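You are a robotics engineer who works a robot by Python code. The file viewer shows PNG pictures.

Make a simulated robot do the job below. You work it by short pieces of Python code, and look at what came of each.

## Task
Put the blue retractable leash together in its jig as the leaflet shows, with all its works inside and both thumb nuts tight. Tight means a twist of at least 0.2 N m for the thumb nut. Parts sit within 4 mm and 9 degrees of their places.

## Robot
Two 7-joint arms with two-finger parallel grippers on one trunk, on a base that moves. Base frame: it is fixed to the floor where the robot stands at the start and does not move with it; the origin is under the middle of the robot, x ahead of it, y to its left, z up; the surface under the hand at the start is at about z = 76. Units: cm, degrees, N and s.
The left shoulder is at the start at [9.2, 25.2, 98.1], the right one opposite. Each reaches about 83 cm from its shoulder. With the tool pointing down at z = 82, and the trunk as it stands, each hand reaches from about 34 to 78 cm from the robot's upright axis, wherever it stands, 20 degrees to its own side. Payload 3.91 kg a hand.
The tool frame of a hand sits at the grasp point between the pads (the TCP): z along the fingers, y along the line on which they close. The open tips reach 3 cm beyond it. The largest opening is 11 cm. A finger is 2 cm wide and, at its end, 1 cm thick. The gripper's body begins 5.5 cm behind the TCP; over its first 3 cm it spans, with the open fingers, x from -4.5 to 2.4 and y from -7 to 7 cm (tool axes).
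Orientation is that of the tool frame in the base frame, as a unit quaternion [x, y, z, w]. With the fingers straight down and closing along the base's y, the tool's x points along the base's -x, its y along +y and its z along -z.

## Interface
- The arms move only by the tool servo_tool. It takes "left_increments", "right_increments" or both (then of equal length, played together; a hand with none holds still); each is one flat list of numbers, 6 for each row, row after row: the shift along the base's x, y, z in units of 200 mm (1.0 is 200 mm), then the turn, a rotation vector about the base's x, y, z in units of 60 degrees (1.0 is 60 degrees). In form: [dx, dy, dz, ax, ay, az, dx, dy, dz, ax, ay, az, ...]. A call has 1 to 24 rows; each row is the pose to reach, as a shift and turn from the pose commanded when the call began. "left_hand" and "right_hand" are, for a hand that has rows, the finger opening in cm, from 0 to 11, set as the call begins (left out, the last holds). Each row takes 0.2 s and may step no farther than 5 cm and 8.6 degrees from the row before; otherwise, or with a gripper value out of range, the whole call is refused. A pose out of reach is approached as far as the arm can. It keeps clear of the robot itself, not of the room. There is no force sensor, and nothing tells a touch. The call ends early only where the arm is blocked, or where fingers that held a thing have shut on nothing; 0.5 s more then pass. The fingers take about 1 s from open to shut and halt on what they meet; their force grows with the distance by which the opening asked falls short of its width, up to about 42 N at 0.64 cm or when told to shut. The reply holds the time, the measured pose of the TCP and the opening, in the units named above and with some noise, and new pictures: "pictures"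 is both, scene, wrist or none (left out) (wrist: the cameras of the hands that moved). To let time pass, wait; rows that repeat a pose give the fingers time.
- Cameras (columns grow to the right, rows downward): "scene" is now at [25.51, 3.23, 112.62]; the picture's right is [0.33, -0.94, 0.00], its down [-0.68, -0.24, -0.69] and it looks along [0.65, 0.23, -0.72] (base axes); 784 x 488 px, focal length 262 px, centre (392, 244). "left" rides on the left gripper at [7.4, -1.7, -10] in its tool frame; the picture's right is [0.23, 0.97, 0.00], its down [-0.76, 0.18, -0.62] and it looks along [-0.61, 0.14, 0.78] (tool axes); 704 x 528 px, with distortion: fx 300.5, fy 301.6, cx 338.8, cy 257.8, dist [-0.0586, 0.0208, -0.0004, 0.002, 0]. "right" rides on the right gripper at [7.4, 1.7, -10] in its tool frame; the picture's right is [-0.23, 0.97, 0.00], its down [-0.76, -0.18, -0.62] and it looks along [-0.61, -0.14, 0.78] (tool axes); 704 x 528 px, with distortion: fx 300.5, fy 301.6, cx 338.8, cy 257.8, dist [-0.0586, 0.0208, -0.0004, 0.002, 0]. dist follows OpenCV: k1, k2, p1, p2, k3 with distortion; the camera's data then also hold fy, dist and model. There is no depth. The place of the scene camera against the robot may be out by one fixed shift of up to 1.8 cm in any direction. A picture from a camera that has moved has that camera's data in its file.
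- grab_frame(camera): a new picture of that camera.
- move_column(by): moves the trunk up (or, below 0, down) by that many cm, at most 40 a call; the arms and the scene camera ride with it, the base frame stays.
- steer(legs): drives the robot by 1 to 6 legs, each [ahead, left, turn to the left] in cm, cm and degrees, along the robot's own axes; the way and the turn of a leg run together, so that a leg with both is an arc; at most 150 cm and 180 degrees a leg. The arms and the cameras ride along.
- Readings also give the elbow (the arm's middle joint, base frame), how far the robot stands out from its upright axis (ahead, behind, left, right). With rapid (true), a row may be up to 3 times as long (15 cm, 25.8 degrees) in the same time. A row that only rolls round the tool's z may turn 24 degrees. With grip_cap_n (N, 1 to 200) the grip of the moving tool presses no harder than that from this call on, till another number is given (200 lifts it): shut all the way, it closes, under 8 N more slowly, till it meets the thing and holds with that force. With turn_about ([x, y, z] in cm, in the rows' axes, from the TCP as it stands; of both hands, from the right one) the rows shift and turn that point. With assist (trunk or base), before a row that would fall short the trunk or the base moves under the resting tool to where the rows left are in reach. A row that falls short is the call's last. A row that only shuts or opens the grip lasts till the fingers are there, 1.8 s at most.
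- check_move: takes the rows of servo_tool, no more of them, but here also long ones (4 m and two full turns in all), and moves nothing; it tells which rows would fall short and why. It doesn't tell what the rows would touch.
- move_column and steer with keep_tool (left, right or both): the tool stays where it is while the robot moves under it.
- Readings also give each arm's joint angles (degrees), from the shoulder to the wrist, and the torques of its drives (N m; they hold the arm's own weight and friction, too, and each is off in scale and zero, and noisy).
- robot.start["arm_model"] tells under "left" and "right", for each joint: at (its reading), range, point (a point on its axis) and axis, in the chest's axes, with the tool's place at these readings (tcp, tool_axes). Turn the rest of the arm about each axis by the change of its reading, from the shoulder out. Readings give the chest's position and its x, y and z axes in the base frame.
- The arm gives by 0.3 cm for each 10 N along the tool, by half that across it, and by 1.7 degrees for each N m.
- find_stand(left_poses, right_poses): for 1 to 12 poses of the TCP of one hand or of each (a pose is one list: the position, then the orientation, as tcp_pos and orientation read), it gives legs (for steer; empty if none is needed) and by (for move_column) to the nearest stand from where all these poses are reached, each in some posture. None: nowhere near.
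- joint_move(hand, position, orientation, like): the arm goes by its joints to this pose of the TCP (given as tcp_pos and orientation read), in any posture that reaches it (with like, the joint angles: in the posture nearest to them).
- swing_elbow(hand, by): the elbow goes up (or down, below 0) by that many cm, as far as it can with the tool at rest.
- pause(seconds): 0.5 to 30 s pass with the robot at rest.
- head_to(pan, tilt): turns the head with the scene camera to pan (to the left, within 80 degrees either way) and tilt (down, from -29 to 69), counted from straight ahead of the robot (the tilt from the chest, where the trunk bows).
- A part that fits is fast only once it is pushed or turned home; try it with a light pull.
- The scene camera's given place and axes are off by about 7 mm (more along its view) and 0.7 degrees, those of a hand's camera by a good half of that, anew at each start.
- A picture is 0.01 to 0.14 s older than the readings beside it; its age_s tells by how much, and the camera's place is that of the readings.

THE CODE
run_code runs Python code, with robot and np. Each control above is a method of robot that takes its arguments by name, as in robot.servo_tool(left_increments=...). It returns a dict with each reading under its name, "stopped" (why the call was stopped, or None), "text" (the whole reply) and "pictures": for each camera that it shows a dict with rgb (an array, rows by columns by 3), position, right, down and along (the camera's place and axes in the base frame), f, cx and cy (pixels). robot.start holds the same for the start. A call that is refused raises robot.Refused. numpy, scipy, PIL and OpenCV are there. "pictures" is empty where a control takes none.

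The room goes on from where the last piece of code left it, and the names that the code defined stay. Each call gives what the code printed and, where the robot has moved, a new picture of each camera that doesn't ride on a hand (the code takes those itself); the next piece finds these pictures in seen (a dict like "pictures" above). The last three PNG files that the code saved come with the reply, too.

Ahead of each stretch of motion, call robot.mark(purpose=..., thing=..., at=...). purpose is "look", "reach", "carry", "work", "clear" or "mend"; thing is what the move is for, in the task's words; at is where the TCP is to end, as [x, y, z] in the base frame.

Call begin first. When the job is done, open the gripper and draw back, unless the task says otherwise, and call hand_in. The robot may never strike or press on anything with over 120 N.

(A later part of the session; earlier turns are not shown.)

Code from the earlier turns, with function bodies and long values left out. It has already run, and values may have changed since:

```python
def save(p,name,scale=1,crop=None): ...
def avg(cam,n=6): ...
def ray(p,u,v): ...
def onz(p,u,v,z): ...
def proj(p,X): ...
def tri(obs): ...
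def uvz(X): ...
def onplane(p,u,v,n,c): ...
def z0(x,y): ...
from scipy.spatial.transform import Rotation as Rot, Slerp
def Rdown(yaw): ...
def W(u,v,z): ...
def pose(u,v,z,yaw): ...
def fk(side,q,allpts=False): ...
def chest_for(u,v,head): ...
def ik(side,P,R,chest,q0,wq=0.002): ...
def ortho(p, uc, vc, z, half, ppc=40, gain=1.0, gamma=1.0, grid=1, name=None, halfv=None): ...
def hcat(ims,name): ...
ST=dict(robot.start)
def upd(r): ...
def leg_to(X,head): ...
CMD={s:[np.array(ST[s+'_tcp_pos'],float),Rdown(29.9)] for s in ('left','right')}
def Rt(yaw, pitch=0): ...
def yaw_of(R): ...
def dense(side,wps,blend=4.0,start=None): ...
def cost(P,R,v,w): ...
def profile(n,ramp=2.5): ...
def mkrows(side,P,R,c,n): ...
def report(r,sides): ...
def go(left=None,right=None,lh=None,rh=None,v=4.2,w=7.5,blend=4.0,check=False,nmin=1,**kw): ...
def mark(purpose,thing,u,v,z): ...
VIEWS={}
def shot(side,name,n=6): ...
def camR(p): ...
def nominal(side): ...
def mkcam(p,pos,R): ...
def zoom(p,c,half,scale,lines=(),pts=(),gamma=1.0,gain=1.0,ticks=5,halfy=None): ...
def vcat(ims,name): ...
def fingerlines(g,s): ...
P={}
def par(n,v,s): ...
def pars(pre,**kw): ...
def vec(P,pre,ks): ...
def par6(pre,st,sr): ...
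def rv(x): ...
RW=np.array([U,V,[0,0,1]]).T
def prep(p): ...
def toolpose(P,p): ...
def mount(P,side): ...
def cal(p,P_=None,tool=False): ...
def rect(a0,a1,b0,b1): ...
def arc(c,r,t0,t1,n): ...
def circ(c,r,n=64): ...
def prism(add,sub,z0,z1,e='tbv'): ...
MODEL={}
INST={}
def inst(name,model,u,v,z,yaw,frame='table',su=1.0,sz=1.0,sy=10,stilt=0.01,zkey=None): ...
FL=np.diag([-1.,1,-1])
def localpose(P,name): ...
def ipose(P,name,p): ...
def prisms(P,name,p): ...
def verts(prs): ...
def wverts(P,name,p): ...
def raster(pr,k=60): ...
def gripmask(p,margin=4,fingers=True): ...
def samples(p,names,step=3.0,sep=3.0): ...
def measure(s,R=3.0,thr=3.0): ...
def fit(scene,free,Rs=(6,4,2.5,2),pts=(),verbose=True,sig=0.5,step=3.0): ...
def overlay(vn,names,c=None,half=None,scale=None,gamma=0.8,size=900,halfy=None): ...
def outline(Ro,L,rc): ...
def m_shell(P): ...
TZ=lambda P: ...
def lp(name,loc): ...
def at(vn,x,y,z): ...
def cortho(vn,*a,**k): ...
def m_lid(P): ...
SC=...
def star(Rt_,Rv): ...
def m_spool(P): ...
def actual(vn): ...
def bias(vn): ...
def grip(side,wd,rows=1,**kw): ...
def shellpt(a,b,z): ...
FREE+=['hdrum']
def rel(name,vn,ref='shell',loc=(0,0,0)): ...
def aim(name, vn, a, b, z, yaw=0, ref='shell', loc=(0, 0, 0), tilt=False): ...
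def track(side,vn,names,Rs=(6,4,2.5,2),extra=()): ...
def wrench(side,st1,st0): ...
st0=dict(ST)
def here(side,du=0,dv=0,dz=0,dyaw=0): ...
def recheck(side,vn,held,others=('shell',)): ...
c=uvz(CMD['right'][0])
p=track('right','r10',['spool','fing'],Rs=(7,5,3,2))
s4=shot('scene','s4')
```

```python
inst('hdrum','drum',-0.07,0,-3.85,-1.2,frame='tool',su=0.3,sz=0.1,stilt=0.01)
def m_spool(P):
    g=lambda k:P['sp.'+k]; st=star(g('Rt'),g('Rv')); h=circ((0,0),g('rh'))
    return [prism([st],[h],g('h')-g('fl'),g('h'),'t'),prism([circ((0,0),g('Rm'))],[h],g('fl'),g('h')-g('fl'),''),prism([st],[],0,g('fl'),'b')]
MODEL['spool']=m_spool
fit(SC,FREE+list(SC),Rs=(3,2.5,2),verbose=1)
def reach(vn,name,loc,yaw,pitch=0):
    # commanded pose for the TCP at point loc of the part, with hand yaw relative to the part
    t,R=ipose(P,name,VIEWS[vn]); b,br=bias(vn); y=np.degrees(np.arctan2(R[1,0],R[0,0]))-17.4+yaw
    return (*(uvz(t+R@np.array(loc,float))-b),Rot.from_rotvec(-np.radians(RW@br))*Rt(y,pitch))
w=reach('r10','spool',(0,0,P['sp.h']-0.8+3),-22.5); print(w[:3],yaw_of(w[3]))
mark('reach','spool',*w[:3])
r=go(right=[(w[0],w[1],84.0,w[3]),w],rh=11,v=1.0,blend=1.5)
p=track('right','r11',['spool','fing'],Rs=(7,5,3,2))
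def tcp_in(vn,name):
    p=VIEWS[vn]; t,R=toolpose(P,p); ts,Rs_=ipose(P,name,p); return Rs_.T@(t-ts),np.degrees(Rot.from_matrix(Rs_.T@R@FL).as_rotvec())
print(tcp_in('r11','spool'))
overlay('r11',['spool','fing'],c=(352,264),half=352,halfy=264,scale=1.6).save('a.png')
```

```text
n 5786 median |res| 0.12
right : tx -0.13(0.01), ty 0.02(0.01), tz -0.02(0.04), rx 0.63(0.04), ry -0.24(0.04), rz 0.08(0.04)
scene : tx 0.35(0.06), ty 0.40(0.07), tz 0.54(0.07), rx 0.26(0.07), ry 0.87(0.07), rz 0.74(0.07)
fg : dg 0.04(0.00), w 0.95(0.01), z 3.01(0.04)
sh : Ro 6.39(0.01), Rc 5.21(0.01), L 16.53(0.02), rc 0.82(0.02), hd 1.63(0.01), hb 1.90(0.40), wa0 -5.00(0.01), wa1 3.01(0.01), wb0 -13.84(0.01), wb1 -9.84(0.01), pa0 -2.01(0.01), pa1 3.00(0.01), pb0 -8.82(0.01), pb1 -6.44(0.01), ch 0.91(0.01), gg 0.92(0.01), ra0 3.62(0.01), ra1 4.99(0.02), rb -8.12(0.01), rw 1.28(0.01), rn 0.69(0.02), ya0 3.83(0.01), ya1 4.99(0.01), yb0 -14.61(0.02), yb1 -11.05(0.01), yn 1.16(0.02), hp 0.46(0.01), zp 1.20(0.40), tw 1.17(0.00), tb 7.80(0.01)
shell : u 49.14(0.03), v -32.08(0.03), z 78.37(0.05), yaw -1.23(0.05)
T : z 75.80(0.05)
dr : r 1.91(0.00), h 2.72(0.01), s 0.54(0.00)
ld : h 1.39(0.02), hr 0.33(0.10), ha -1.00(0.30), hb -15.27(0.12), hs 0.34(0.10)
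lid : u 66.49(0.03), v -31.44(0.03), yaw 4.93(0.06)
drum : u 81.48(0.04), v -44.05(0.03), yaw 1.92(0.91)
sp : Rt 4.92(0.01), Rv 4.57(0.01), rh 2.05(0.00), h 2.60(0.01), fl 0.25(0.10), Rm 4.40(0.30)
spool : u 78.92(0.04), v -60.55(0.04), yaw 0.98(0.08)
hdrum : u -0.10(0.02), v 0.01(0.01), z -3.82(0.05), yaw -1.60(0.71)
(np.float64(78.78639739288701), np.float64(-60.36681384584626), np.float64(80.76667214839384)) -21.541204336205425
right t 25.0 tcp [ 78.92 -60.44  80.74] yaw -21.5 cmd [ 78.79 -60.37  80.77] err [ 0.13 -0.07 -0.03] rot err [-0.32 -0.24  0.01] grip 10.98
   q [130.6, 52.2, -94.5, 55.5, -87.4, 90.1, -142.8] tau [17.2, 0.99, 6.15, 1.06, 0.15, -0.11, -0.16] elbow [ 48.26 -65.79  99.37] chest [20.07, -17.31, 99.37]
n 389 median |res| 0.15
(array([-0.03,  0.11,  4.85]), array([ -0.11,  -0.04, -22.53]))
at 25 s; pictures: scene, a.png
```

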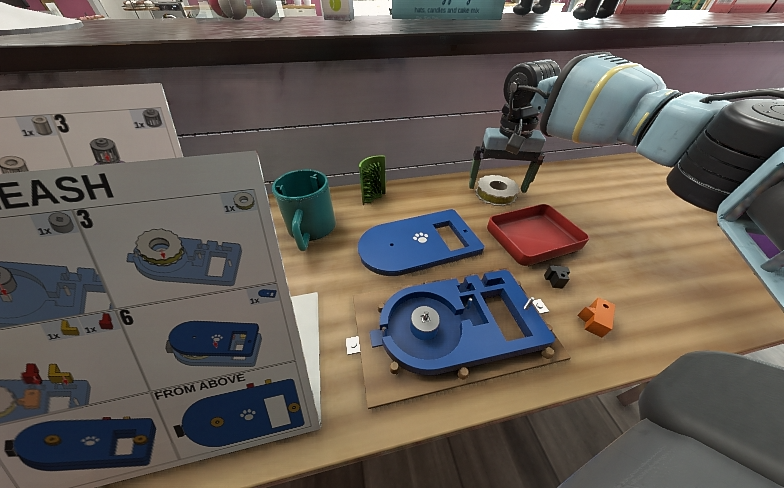

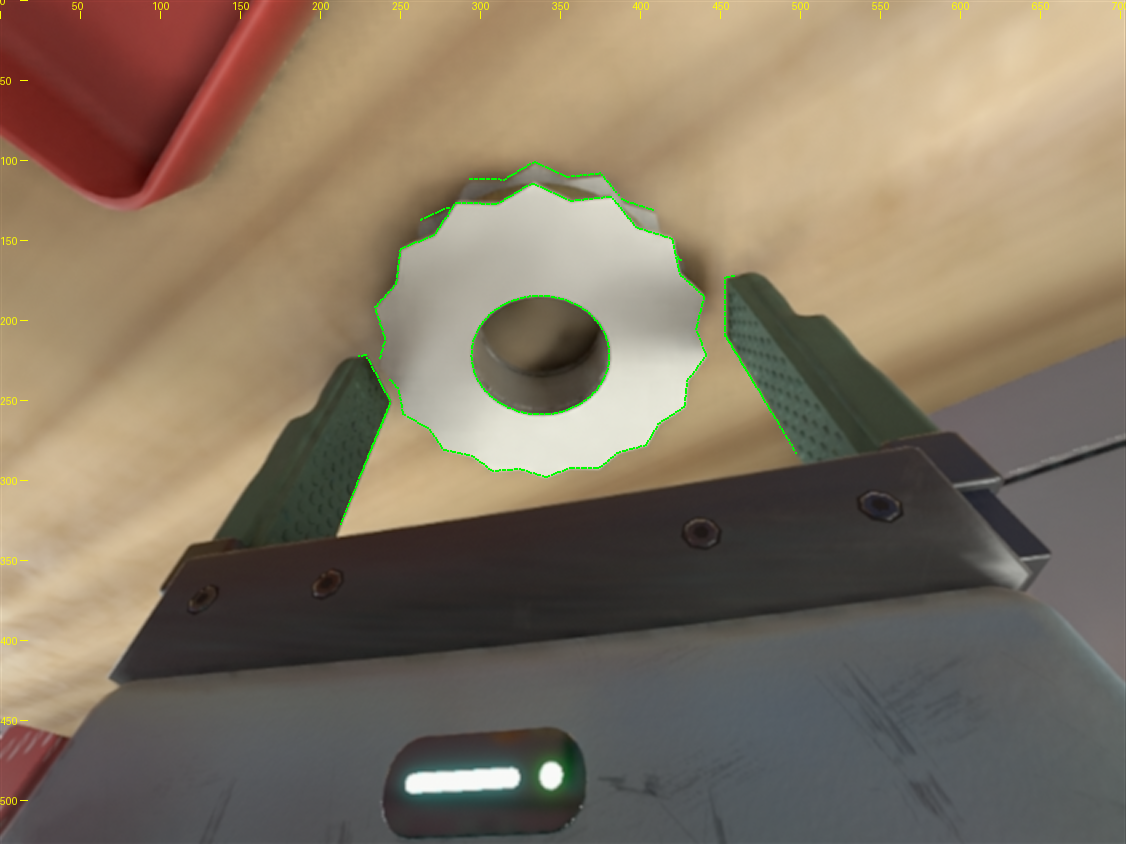

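```python
r=grip('right',0)
assert 8.5<r['right_grip_width']<10.2
def held(name,src,vn,model=None,stilt=0.01):
    p=VIEWS[vn]; t,R=toolpose(P,p); ts,Rs_=ipose(P,src,p); H=R@FL; x=H.T@(ts-t); M=H.T@Rs_
    inst(name,model or INST[src]['model'],*x,np.degrees(np.arctan2(M[1,0],M[0,0])),frame='tool',su=0.3,sz=0.1,stilt=stilt)
p=shot('right','r12'); prep(p); held('hspool','spool','r11',stilt=2)
fit({'r12':['hspool']},['hspool'],Rs=(5,4,3,2))
tg=shellpt(0,0,0)
mark('carry','spool over the spring drum',tg[0],tg[1],81.6)
c=uvz(CMD['right'][0])
r=go(right=[(c[0],c[1],90,-21.5),(55,-37.5,90,-23.3),(tg[0]-0.05,tg[1],87.4,-23.7)],blend=5)
p=shot('right','r13'); prep(p)
fit({'r13':['hspool']},['hspool'],Rs=(4,3,2))
fit({'r13':['shell','-hspool']},['r13']); SC['r13']=['shell','hspool']
print(rel('hspool','r13'),bias('r13'))
overlay('r13',['shell','hspool'],c=(352,264),half=352,halfy=264,scale=1.6).save('a.png')
```

```text
right t 26.0 tcp [ 78.93 -60.48  80.74] yaw -21.5 cmd [ 78.79 -60.37  80.77] err [ 0.14 -0.11 -0.03] rot err [-0.17  0.19  0.01] grip 9.55
   q [130.5, 51.9, -94.4, 54.7, -87.2, 90.5, -143.2] tau [17.28, 0.3, 5.85, 0.63, 0.12, 0.03, -0.2] elbow [ 48.52 -65.44  99.59] chest [20.07, -17.31, 99.37]
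n 273 median |res| 0.14
hspool : u 0.08(0.01), v -0.00(0.00), z -4.85(0.01), yaw 22.40(0.07), ra 0.19(0.11), rb -0.45(0.09)
right t 29.4 tcp [ 49.1  -31.98  87.25] yaw -23.8 cmd [ 49.09 -32.08  87.4 ] err [ 0.01  0.1  -0.15] rot err [ 0.19  0.17 -0.12] grip 9.55
   q [141.4, 46.2, -90.1, 129.7, -75.4, 91.4, -60.0] tau [12.62, 0.72, 7.04, -0.92, 0.22, -0.16, -0.24] elbow [ 49.62 -62.68 104.72] chest [20.08, -17.29, 99.54]
n 269 median |res| 0.12
hspool : u 0.08(0.01), v 0.00(0.00), z -4.84(0.01), yaw 22.46(0.07), ra 0.19(0.11), rb -0.36(0.08)
n 345 median |res| 0.26
(array([ 0.  , -0.01,  4.05]), array([ 0.08, -0.26,  0.1 ])) (array([-0.01,  0.02, -0.14]), array([0.05, 0.15, 0.12]))
at 29 s; pictures: scene, a.png
```

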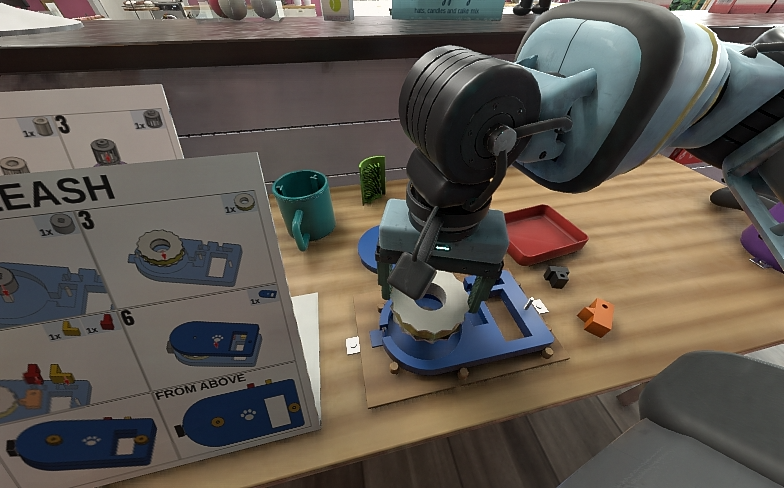

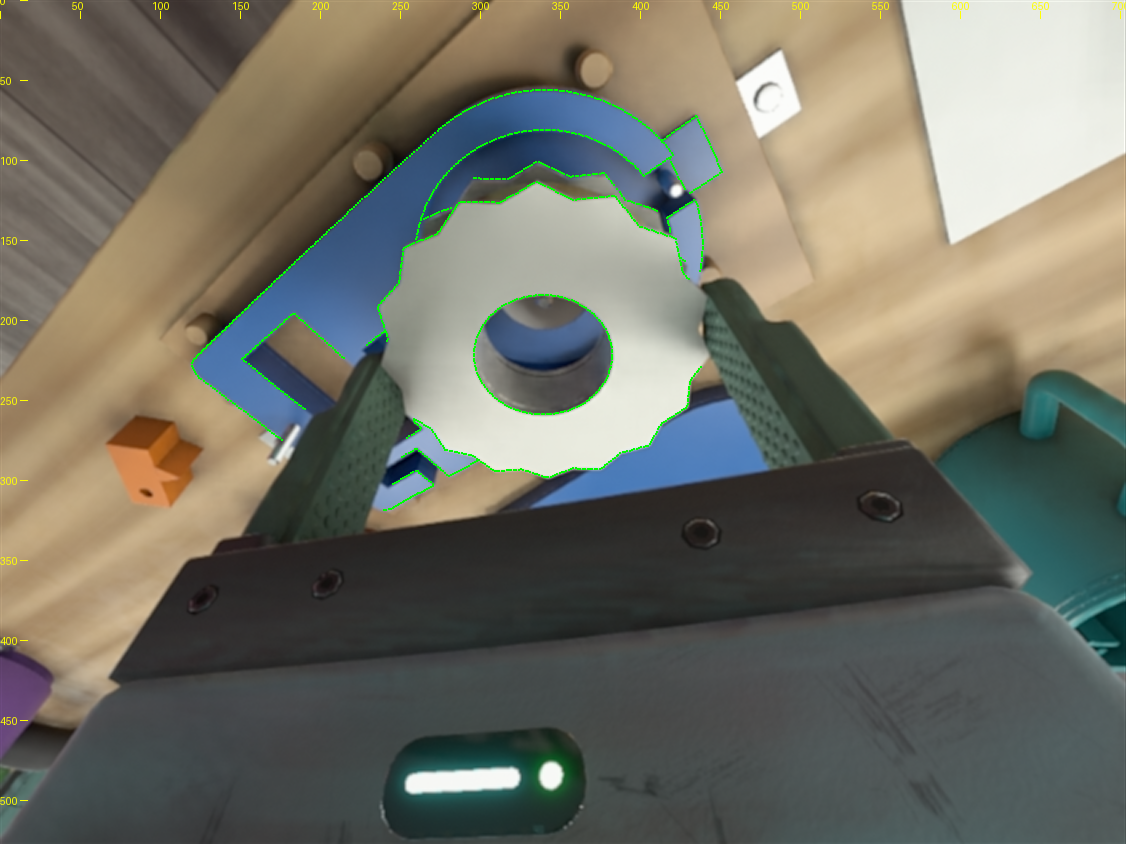

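```python
st0=dict(ST)
w=aim('hspool','r13',-0.01,0.01,-1.58-0.15)
mark('carry','spool over the spring drum',*w[:3])
r=go(right=[w],v=0.9)
print('wrench on hand',wrench('right',ST,st0)); recheck('right','r14','hspool')
overlay('r14',['shell','hspool'],c=(340,220),half=200,halfy=150,scale=3).save('a.png')
# pawl and guide models
pars('pw',a0=(-3.7,.3),a1=(1.1,.3),w=(1.0,.15),h=(2.6,.3),t0=(-2.5,.3),t1=(-1.1,.3),ta=(-1.8,.3),tb=(2.2,.3),hr=(0.32,.1),th=(2.6,.4))
def m_pawl(P):
    g=lambda k:P['pw.'+k]; w=g('w')
    poly=np.array([[g('a0'),-w],[g('a1'),-w],[g('a1'),w],[g('t1'),w],[g('ta'),g('tb')],[g('t0'),w],[g('a0'),w]])
    return [prism([poly],[circ((0,0),g('hr'),24)],0,g('h'))]
MODEL['pawl']=m_pawl
pars('gd',b0=(-0.75,.2),b1=(0.85,.2),b2=(2.0,.2),w0=(0.78,.15),w1=(1.4,.2),h=(2.6,.3),hr=(0.32,.1))
def m_guide(P):
    g=lambda k:P['gd.'+k]
    poly=np.array([[-g('w0'),g('b0')],[g('w0'),g('b0')],[g('w0'),g('b1')],[g('w1'),g('b1')],[g('w1'),g('b2')],[-g('w1'),g('b2')],[-g('w1'),g('b1')],[-g('w0'),g('b1')]])
    return [prism([poly],[circ((0,0),g('hr'),24)],0,g('h'))]
MODEL['guide']=m_guide
hcat([cortho('r13',45,-58,78.4,4,80),cortho('r5',52.5,-56.5,78.4,4,80,gamma=0.6)],'b.png')
```

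```text
right t 31.5 tcp [ 49.27 -32.11  81.69] yaw -23.8 cmd [ 49.08 -32.06  81.62] err [ 0.19 -0.05  0.07] rot err [-0.03  0.25 -0.02] grip 9.55
   q [136.3, 46.4, -95.2, 131.2, -83.6, 86.9, -59.4] tau [11.59, 0.21, 5.65, 0.78, 0.09, -0.04, -0.14] elbow [ 50.08 -63.1  101.97] chest [20.13, -17.33, 99.15]
wrench on hand [ 4.54  0.62  5.03 -0.01  0.98  0.09]
n 268 median |res| 0.14
hspool : u 0.09(0.01), v -0.00(0.00), z -4.85(0.01), yaw 22.45(0.07), ra 0.22(0.11), rb -0.58(0.09)
n 471 median |res| 0.21
rel (array([ 0.13, -0.02, -1.58]), array([-0.15, -0.34,  0.06])) bias (array([0.14, 0.01, 0.03]), array([-0.12,  0.28,  0.18]))
at 32 s; pictures: scene, a.png, b.png
```

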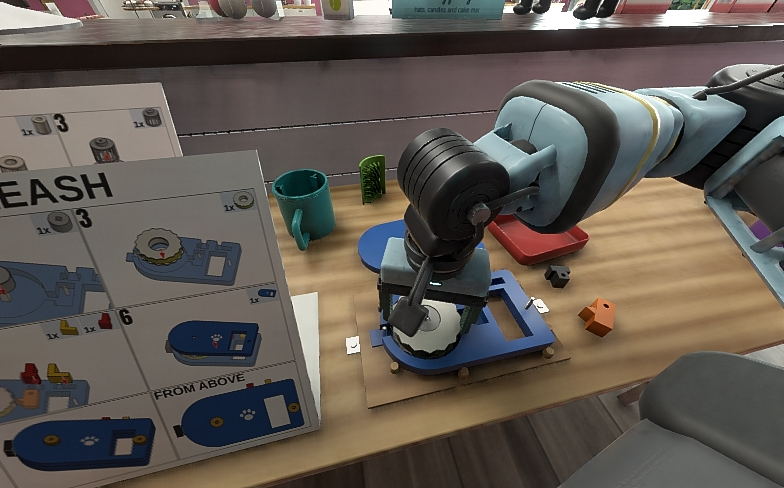

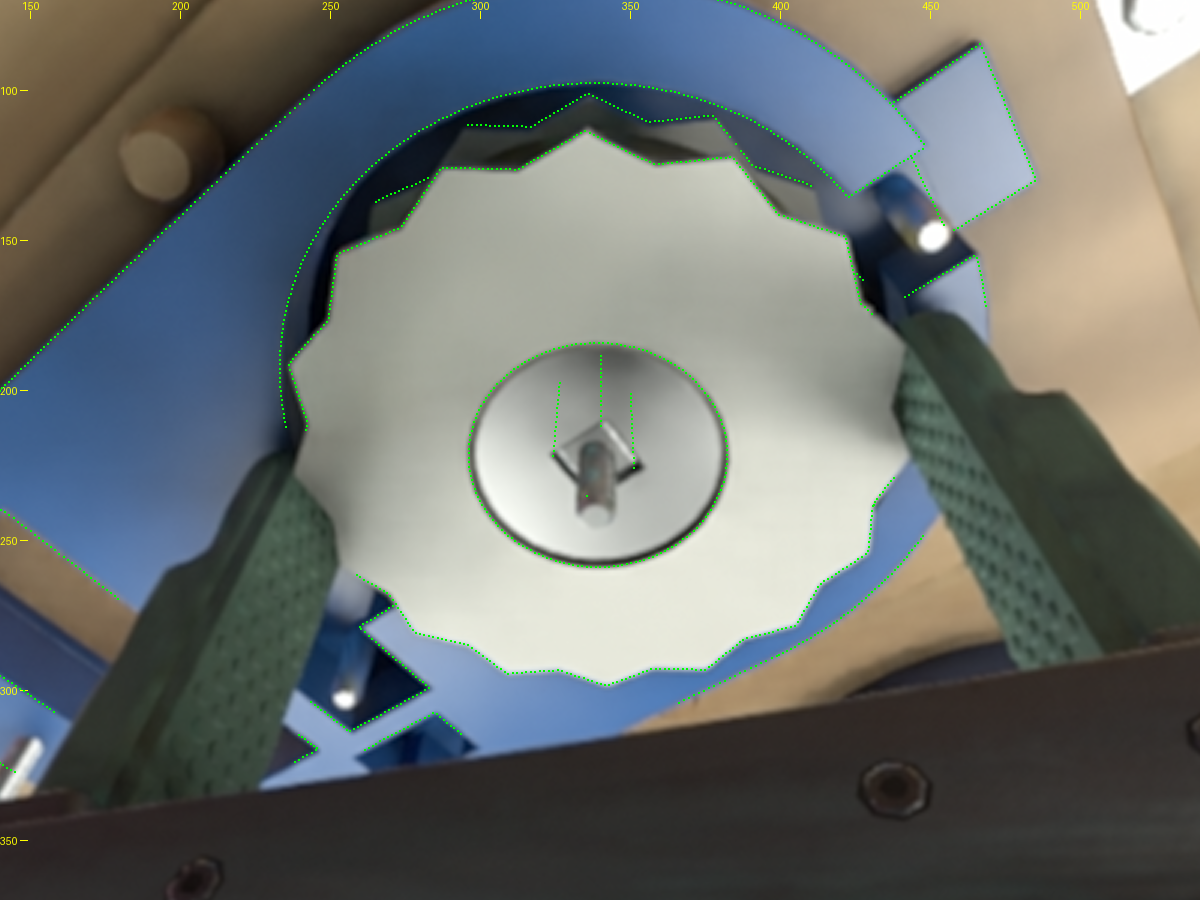

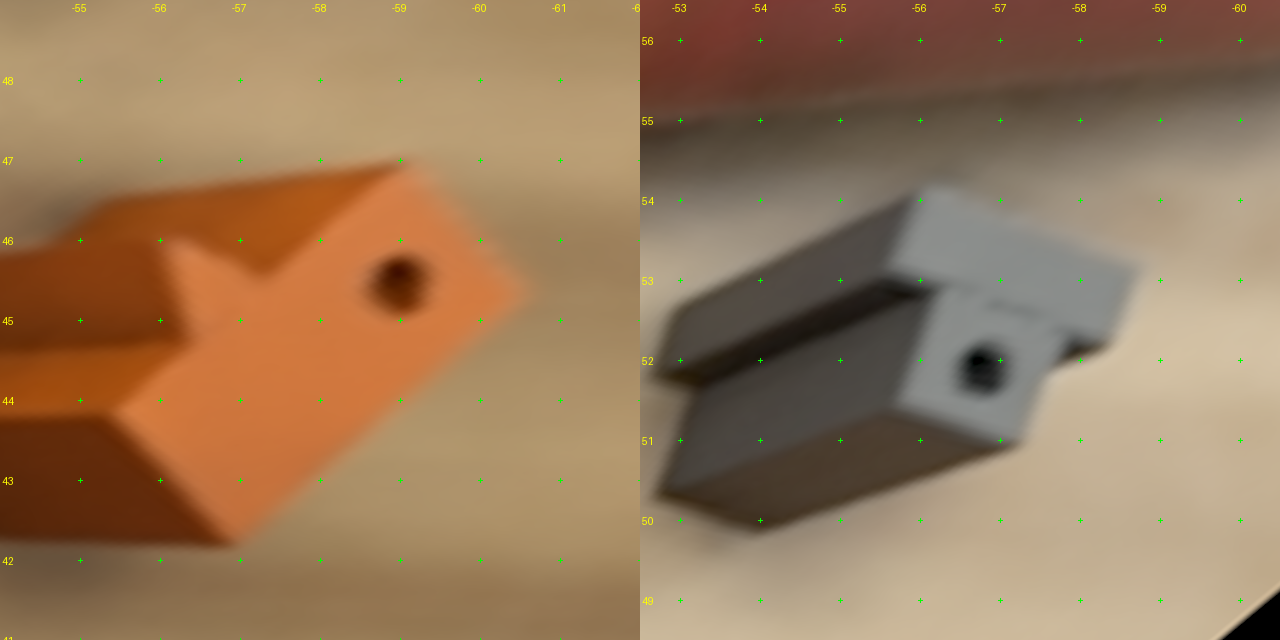

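```python
SC['r14']=['shell','hspool']; FREE+=['hspool']
inst('pawl','pawl',45.45,-59.0,0,-47.5,sz=0.01,zkey=TZ)
inst('guide','guide',51.9,-56.8,0,-109,sz=0.01,zkey=TZ)
fit({'r13':['pawl'],'r0':['pawl'],'s3':['pawl','guide'],'r5':['pawl','guide'],'r1':['guide']},['pawl','pw','guide','gd'],Rs=(4,3,2.5,2))
mark('clear','spool',*here('right',dz=5)[:3])
r=grip('right',10.7)
c=uvz(CMD['right'][0]); t=localpose(P,'pawl')[0]; y=P['pawl.yaw']
mark('reach','orange pawl',t[0],t[1],80.6)
r=go(right=[(c[0],c[1],88.5,-24),(t[0],t[1]+3,87.5,y),(t[0],t[1],85.5,y)],blend=3)
p=track('right','r15',['pawl','guide','fing'],Rs=(7,5,3,2))
print(bias('r15'))
overlay('r15',['pawl','guide','shell','fing'],c=(352,264),half=352,halfy=264,scale=1.6).save('a.png')
hcat([overlay('r15',['pawl'],size=700),overlay('r15',['guide'],size=700,gamma=0.6)],'b.png')
```

```text
n 270 median |res| 0.12
pw : a0 -3.74(0.13), a1 1.11(0.14), w 1.12(0.01), h 2.55(0.02), t0 -2.39(0.13), t1 -1.13(0.14), ta -1.85(0.14), tb 2.42(0.03), hr 0.32(0.10), th 2.60(0.40)
gd : b0 -0.76(0.06), b1 0.78(0.07), b2 1.91(0.06), w0 0.82(0.01), w1 1.46(0.02), h 2.52(0.02), hr 0.32(0.05)
pawl : u 45.42(0.09), v -59.06(0.10), yaw -49.00(0.29)
guide : u 51.93(0.06), v -56.87(0.03), yaw -109.75(0.57)
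right t 32.1 tcp [ 49.24 -32.04  81.56] yaw -23.8 cmd [ 49.08 -32.06  81.62] err [ 0.16  0.02 -0.06] rot err [ 0.07 -0.15 -0.02] grip 10.74
   q [136.3, 46.3, -95.3, 131.5, -84.2, 87.0, -59.0] tau [12.01, 0.87, 5.93, 0.67, 0.04, -0.25, -0.17] elbow [ 50.26 -63.15 102.1 ] chest [20.12, -17.33, 99.15]
right t 34.8 tcp [ 45.35 -58.98  85.37] yaw -49.1 cmd [ 45.42 -59.06  85.5 ] err [-0.07  0.08 -0.13] rot err [ 0.16  0.03 -0.09] grip 10.75
   q [143.6, 102.6, -90.2, 139.1, -79.9, 103.3, -80.9] tau [3.17, -1.83, 6.03, -0.22, 0.2, -0.13, -0.22] elbow [ 24.15 -80.    96.52] chest [20.14, -17.33, 99.15]
n 220 median |res| 0.23
(array([ 0.03, -0.05, -0.21]), array([0.07, 0.01, 0.01]))
at 35 s; pictures: scene, a.png, b.png
```

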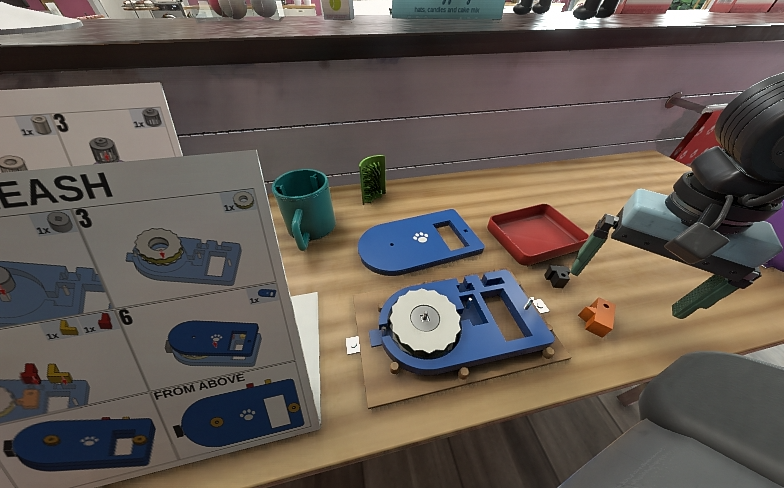

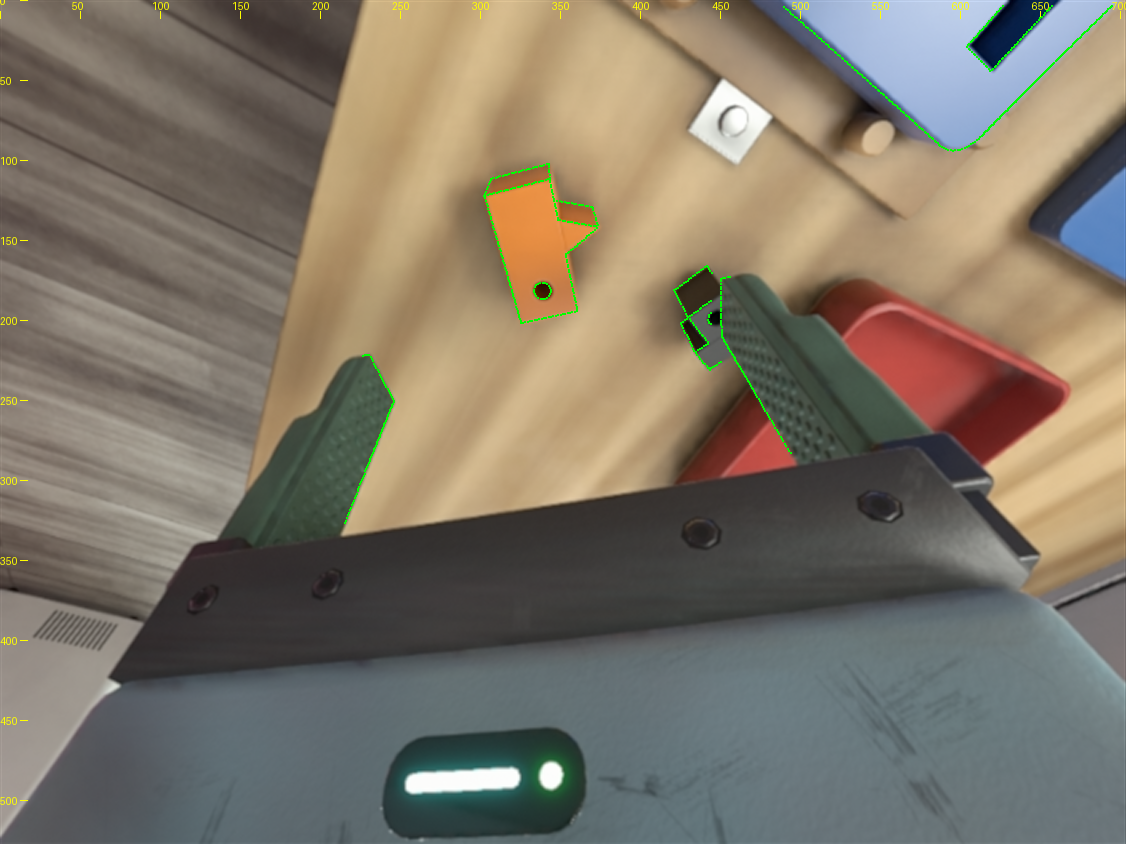

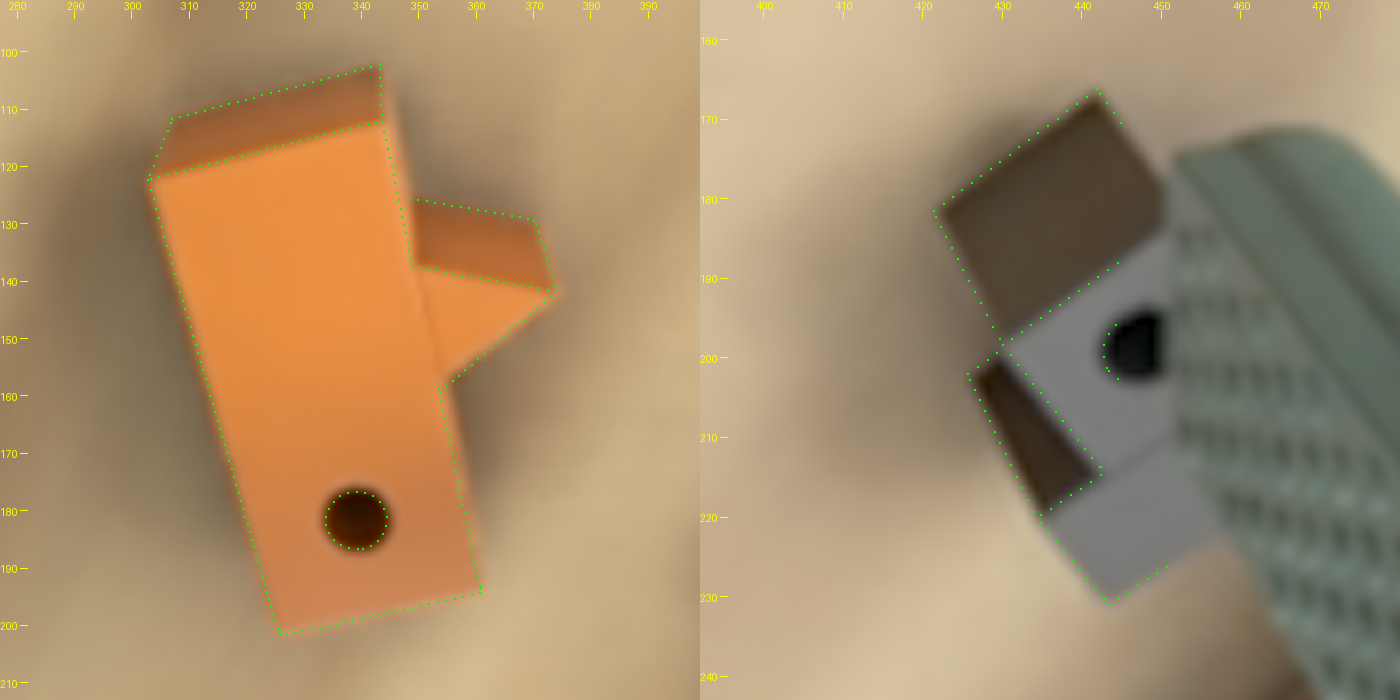

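```python
for n,l in {'r13':['pawl'],'r0':['pawl'],'s3':['pawl','guide'],'r5':['pawl','guide'],'r1':['guide'],'r15':['shell']}.items(): SC[n]=SC[n]+l
FREE+=['pawl','pw','guide','gd']
fit(SC,FREE+list(SC),Rs=(3,2.5,2),verbose=1)
def blob(vn,x,y,r=6):
    im=VIEWS[vn]['rgb'].min(2); x0,y0=int(round(x)),int(round(y)); s=im[y0-r:y0+r+1,x0-r:x0+r+1]; wv=np.clip(s-(0.7*s.max()+0.3*np.median(s)),0,None)
    yy,xx=np.mgrid[y0-r:y0+r+1,x0-r:x0+r+1]; return (wv*xx).sum()/wv.sum(),(wv*yy).sum()/wv.sum()
def toshell(X):
    t,R=localpose(P,'shell'); return R.T@(uvz(X)-t)
for nm,obs in {'guide pin':[('r5',436,157),('r7',469.5,206),('r14',451,148.3),('r1',373.3,27),('r13',422.5,119)],'pawl pin':[('r5',238,225),('r7',206.5,283),('r14',255,303),('r1',247.5,47.3),('r0',317,208)]}.items():
    X,res=tri([(cal(VIEWS[v]),*blob(v,x,y)) for v,x,y in obs]); print(nm,toshell(X),res)
w=reach('r15','pawl',(0.12,0,P['pw.h']-0.78+3),0); print(w[:3],yaw_of(w[3]))
mark('reach','orange pawl',*w[:3])
r=go(right=[w],rh=3.8,v=1.0)
p=track('right','r16',['pawl','guide','fing','shell'],Rs=(7,5,3,2))
print(tcp_in('r16','pawl'))
overlay('r16',['pawl','guide','fing','shell'],c=(352,264),half=352,halfy=264,scale=1.6).save('a.png')
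```

```text
n 8148 median |res| 0.13
right : tx -0.13(0.01), ty 0.03(0.01), tz -0.01(0.04), rx 0.59(0.03), ry -0.28(0.03), rz 0.07(0.03)
scene : tx 0.34(0.06), ty 0.31(0.07), tz 0.60(0.06), rx 0.20(0.07), ry 0.90(0.07), rz 0.77(0.06)
fg : dg 0.04(0.00), w 0.95(0.00), z 3.00(0.04)
sh : Ro 6.38(0.01), Rc 5.20(0.00), L 16.49(0.01), rc 0.82(0.02), hd 1.63(0.01), hb 1.90(0.40), wa0 -4.99(0.01), wa1 3.00(0.01), wb0 -13.80(0.01), wb1 -9.82(0.01), pa0 -2.00(0.01), pa1 3.00(0.01), pb0 -8.80(0.01), pb1 -6.42(0.01), ch 0.91(0.01), gg 0.92(0.00), ra0 3.62(0.01), ra1 4.98(0.02), rb -8.09(0.01), rw 1.29(0.01), rn 0.70(0.02), ya0 3.82(0.01), ya1 5.00(0.01), yb0 -14.62(0.02), yb1 -11.02(0.01), yn 1.16(0.01), hp 0.46(0.01), zp 1.20(0.40), tw 1.17(0.00), tb 7.78(0.01)
shell : u 49.15(0.02), v -32.07(0.02), z 78.44(0.04), yaw -1.30(0.04)
T : z 75.81(0.04)
dr : r 1.91(0.00), h 2.72(0.01), s 0.54(0.00)
ld : h 1.41(0.01), hr 0.33(0.10), ha -1.00(0.30), hb -15.24(0.12), hs 0.35(0.10)
lid : u 66.49(0.02), v -31.46(0.02), yaw 4.88(0.06)
drum : u 81.46(0.03), v -44.05(0.02), yaw 1.92(0.90)
sp : Rt 4.93(0.01), Rv 4.58(0.01), rh 2.06(0.00), h 2.60(0.01), fl 0.25(0.10), Rm 4.40(0.30)
spool : u 78.89(0.03), v -60.56(0.03), yaw 0.94(0.07)
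hdrum : u -0.10(0.02), v 0.01(0.01), z -3.82(0.04), yaw -1.50(0.72)
hspool : u 0.09(0.01), v -0.00(0.01), z -4.85(0.04), yaw 22.44(0.06), ra 0.19(0.08), rb -0.41(0.07)
pw : a0 -3.73(0.02), a1 1.11(0.02), w 1.13(0.01), h 2.56(0.02), t0 -2.40(0.02), t1 -1.19(0.03), ta -1.81(0.02), tb 2.40(0.01), hr 0.34(0.01), th 2.60(0.40)
gd : b0 -0.76(0.04), b1 0.78(0.04), b2 1.90(0.04), w0 0.82(0.01), w1 1.47(0.01), h 2.53(0.02), hr 0.34(0.02)
pawl : u 45.41(0.03), v -59.06(0.03), yaw -48.99(0.16)
guide : u 51.93(0.04), v -56.89(0.03), yaw -110.02(0.41)
guide pin [-0.01  5.81  0.64] [[0.2, -0.0], [-0.1, 0.0], [-0.3, 0.2], [-0.0, 0.0], [0.1, -0.2]]
pawl pin [ 1.83 -7.62  0.57] [[0.2, 0.1], [0.2, 0.0], [-0.4, -0.1], [0.1, 0.1], [-0.1, 0.1]]
(np.float64(45.46840692636712), np.float64(-59.08185654960805), np.float64(80.79940015004914)) -48.90253618287133
right t 36.8 tcp [ 45.59 -59.19  80.64] yaw -49.2 cmd [ 45.47 -59.08  80.8 ] err [ 0.12 -0.11 -0.16] rot err [ 0.26  0.02 -0.29] grip 3.74
   q [137.7, 104.3, -95.5, 140.2, -87.8, 95.2, -82.3] tau [2.14, -1.45, 5.85, 0.8, 0.12, -0.12, -0.17] elbow [ 23.11 -79.84  96.64] chest [20.14, -17.33, 99.15]
n 373 median |res| 0.27
(array([0.19, 0.05, 4.8 ]), array([ 0.14,  0.05, -0.  ]))
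at 37 s; pictures: scene, a.png
```

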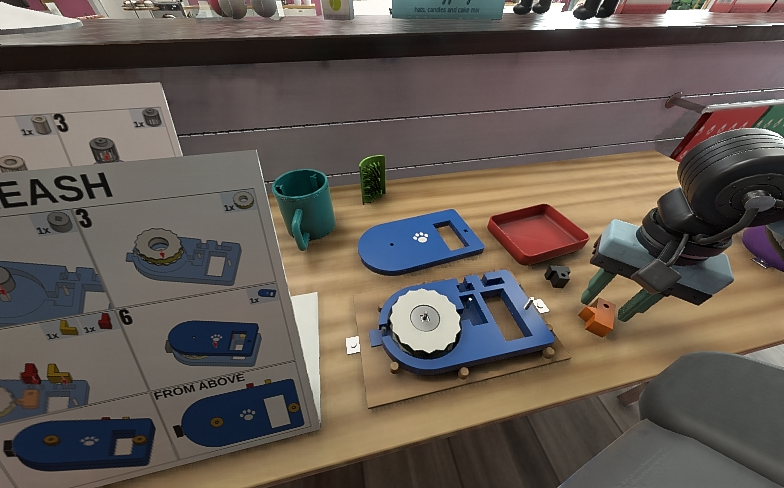

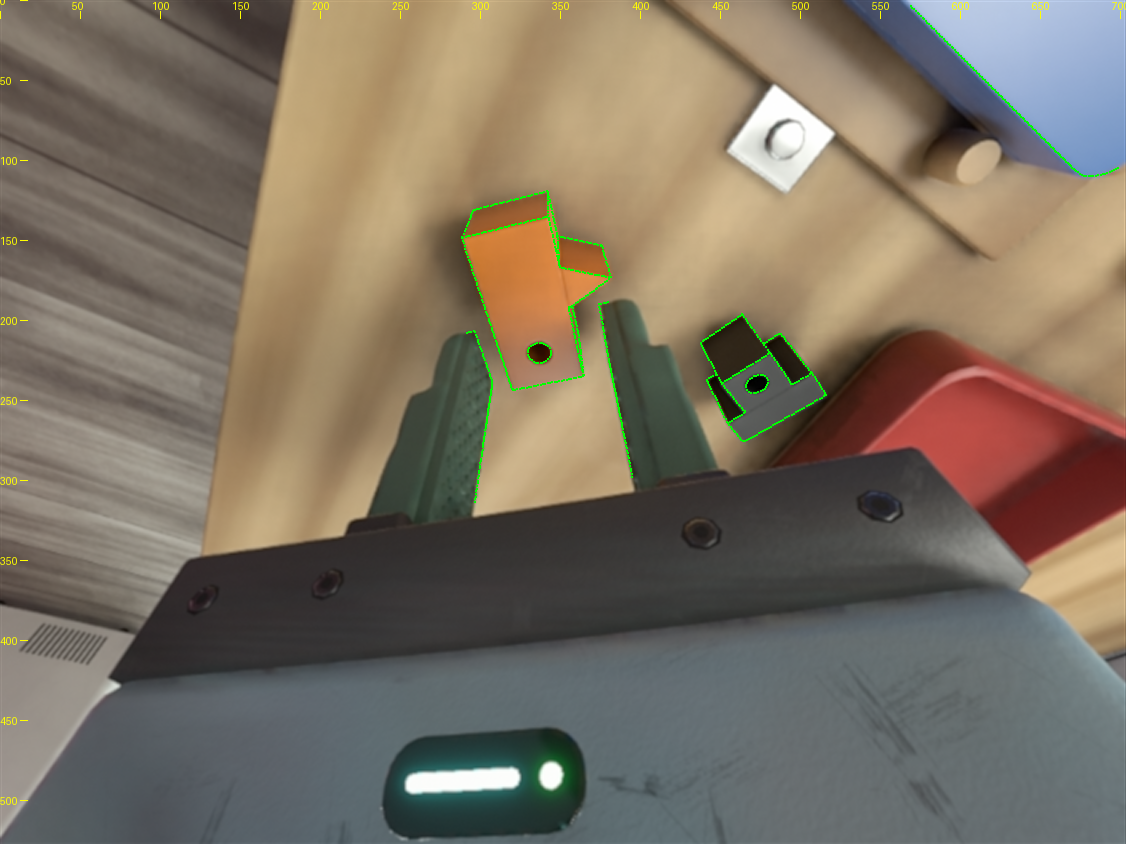

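```python
r=grip('right',0)
assert 1.8<r['right_grip_width']<2.5
p=shot('right','r17'); prep(p); held('hpawl','pawl','r16',stilt=2)
fit({'r17':['hpawl']},['hpawl'],Rs=(5,4,3,2))
w=aim('hpawl','r17',1.81,-7.61,1.3)
print(w[:3],yaw_of(w[3]))
mark('carry','orange pawl onto its pin',w[0],w[1],w[2]-2.9)
c=here('right')
r=go(right=[(c[0],c[1],89,c[3]),(w[0],w[1],89,w[3]),w],blend=3,v=3.5)
recheck('right','r18','hpawl'); 
inst('pspool','spool',0.13,0,-1.58,0,frame='shell',su=0.3,sz=0.1,stilt=1)
inst('pdrum','drum',0.05,0,-1.58,0,frame='shell',su=0.3,sz=0.1)
fit({'r18':['shell','-hpawl','pspool','-pdrum']},['r18','pspool']); print(rel('hpawl','r18'))
overlay('r18',['shell','hpawl','pspool','pdrum'],c=(352,264),half=352,halfy=264,scale=2).save('a.png')
```

```text
right t 37.6 tcp [ 45.59 -59.18  80.64] yaw -49.2 cmd [ 45.47 -59.08  80.8 ] err [ 0.12 -0.1  -0.16] rot err [ 0.26  0.02 -0.29] grip 2.14
   q [137.7, 104.2, -95.5, 140.2, -87.7, 95.2, -82.3] tau [2.47, -0.74, 5.8, 0.91, 0.15, -0.06, -0.19] elbow [ 23.34 -80.23  96.61] chest [20.14, -17.33, 99.15]
n 109 median |res| 0.17
hpawl : u -0.18(0.01), v -0.02(0.02), z -4.88(0.02), yaw 0.43(0.16), ra -0.50(0.34), rb 0.22(0.15)
(np.float64(50.88761946389739), np.float64(-39.62151131368232), np.float64(84.71613521740886)) -1.502068801359428
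right t 40.6 tcp [ 51.2  -39.64  84.66] yaw -1.4 cmd [ 50.89 -39.62  84.72] err [ 0.31 -0.02 -0.06] rot err [0.2  0.05 0.09] grip 2.14
   q [137.2, 61.2, -90.7, 132.5, -80.5, 92.8, -94.7] tau [10.87, 0.55, 6.43, 0.31, 0.11, -0.15, -0.14] elbow [ 45.16 -69.61 101.69] chest [20.22, -17.29, 99.45]
n 99 median |res| 0.16
hpawl : u -0.21(0.01), v -0.01(0.02), z -4.82(0.02), yaw 0.61(0.19), ra -0.45(0.36), rb 0.48(0.14)
n 574 median |res| 0.16
rel (array([ 1.84, -7.69,  1.35]), array([-0.3 ,  0.4 ,  0.86])) bias (array([ 0.13, -0.19, -0.11]), array([ 0.23, -0.03,  0.44]))
n 790 median |res| 0.13
pspool : u 0.12(0.01), v -0.06(0.01), z -1.62(0.01), yaw 0.17(0.07), ra 0.30(0.10), rb -0.08(0.11)
(array([ 1.84, -7.69,  1.35]), array([-0.29,  0.4 ,  0.85]))
at 41 s; pictures: scene, a.png
```

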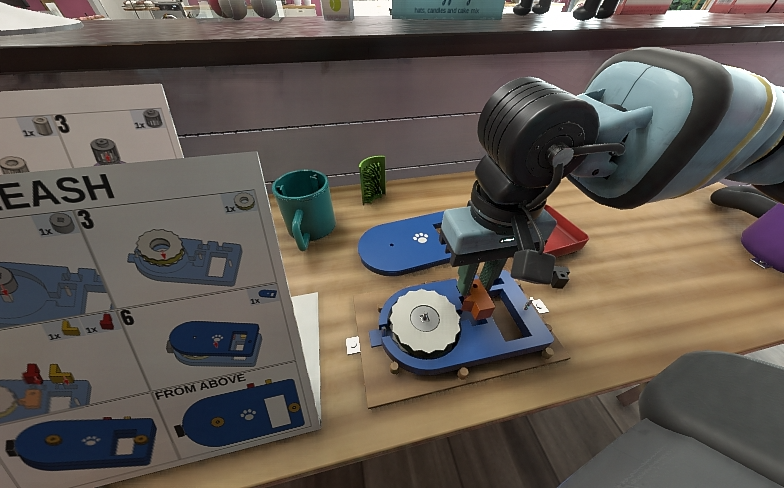

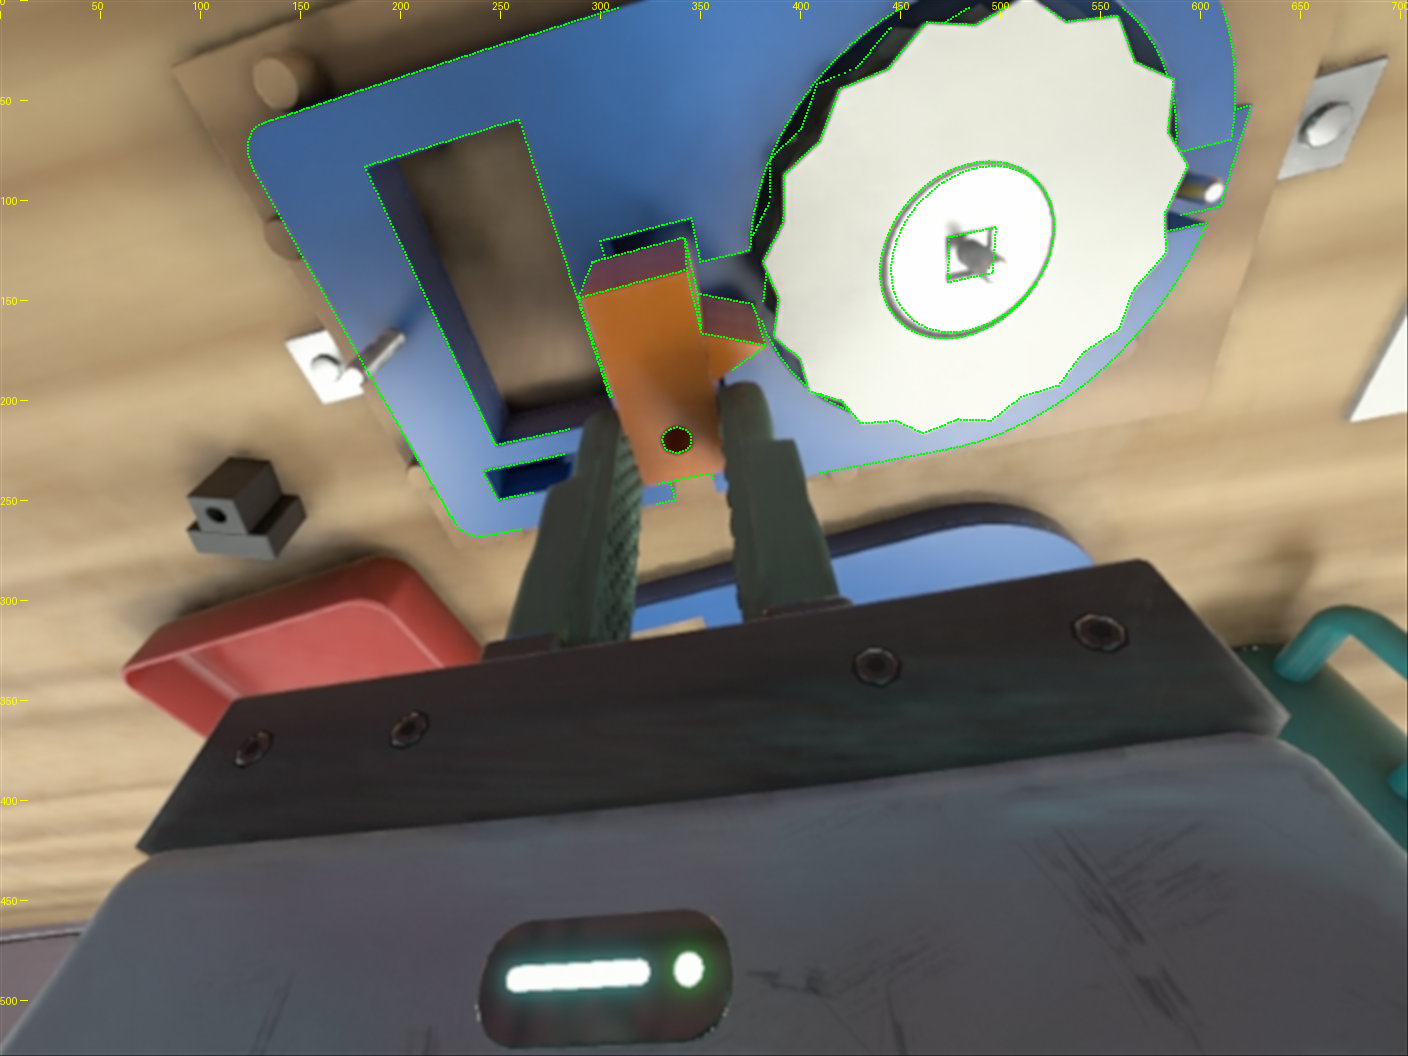

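```python
st0=dict(ST)
w1=aim('hpawl','r18',1.80,-7.61,0.95,0.15); w2=aim('hpawl','r18',1.80,-7.61,-1.6-0.2,0.15)
r=go(right=[w1,w2],v=0.5,blend=0.2)
print('wrench on hand',wrench('right',ST,st0)); recheck('right','r19','hpawl',('shell','pspool','-pdrum'))
overlay('r19',['shell','hpawl','pspool'],c=(340,200),half=150,halfy=120,scale=4).save('a.png')
```

```text
right t 42.4 tcp [ 50.98 -39.59  81.65] yaw -2.2 cmd [ 50.85 -39.54  81.56] err [ 0.13 -0.05  0.09] rot err [ 0.2   0.04 -0.02] grip 2.14
   q [135.7, 61.3, -94.6, 133.4, -84.6, 89.3, -93.5] tau [8.65, -0.48, 4.83, 0.95, 0.25, -0.24, -0.22] elbow [ 45.   -69.88 100.9 ] chest [20.18, -17.3, 99.26]
wrench on hand [ 0.86 -2.33  6.23  0.33  0.03 -0.08]
n 100 median |res| 0.14
hpawl : u -0.25(0.01), v -0.10(0.02), z -4.71(0.02), yaw -0.13(0.18), ra -2.52(0.47), rb 0.47(0.19)
n 914 median |res| 0.14
rel (array([ 1.7 , -7.68, -1.43]), array([-2.4,  0.4, -0.7])) bias (array([ 0.07, -0.16,  0.16]), array([ 0.2 , -0.02,  0.33]))
at 42 s; pictures: scene, a.png
```

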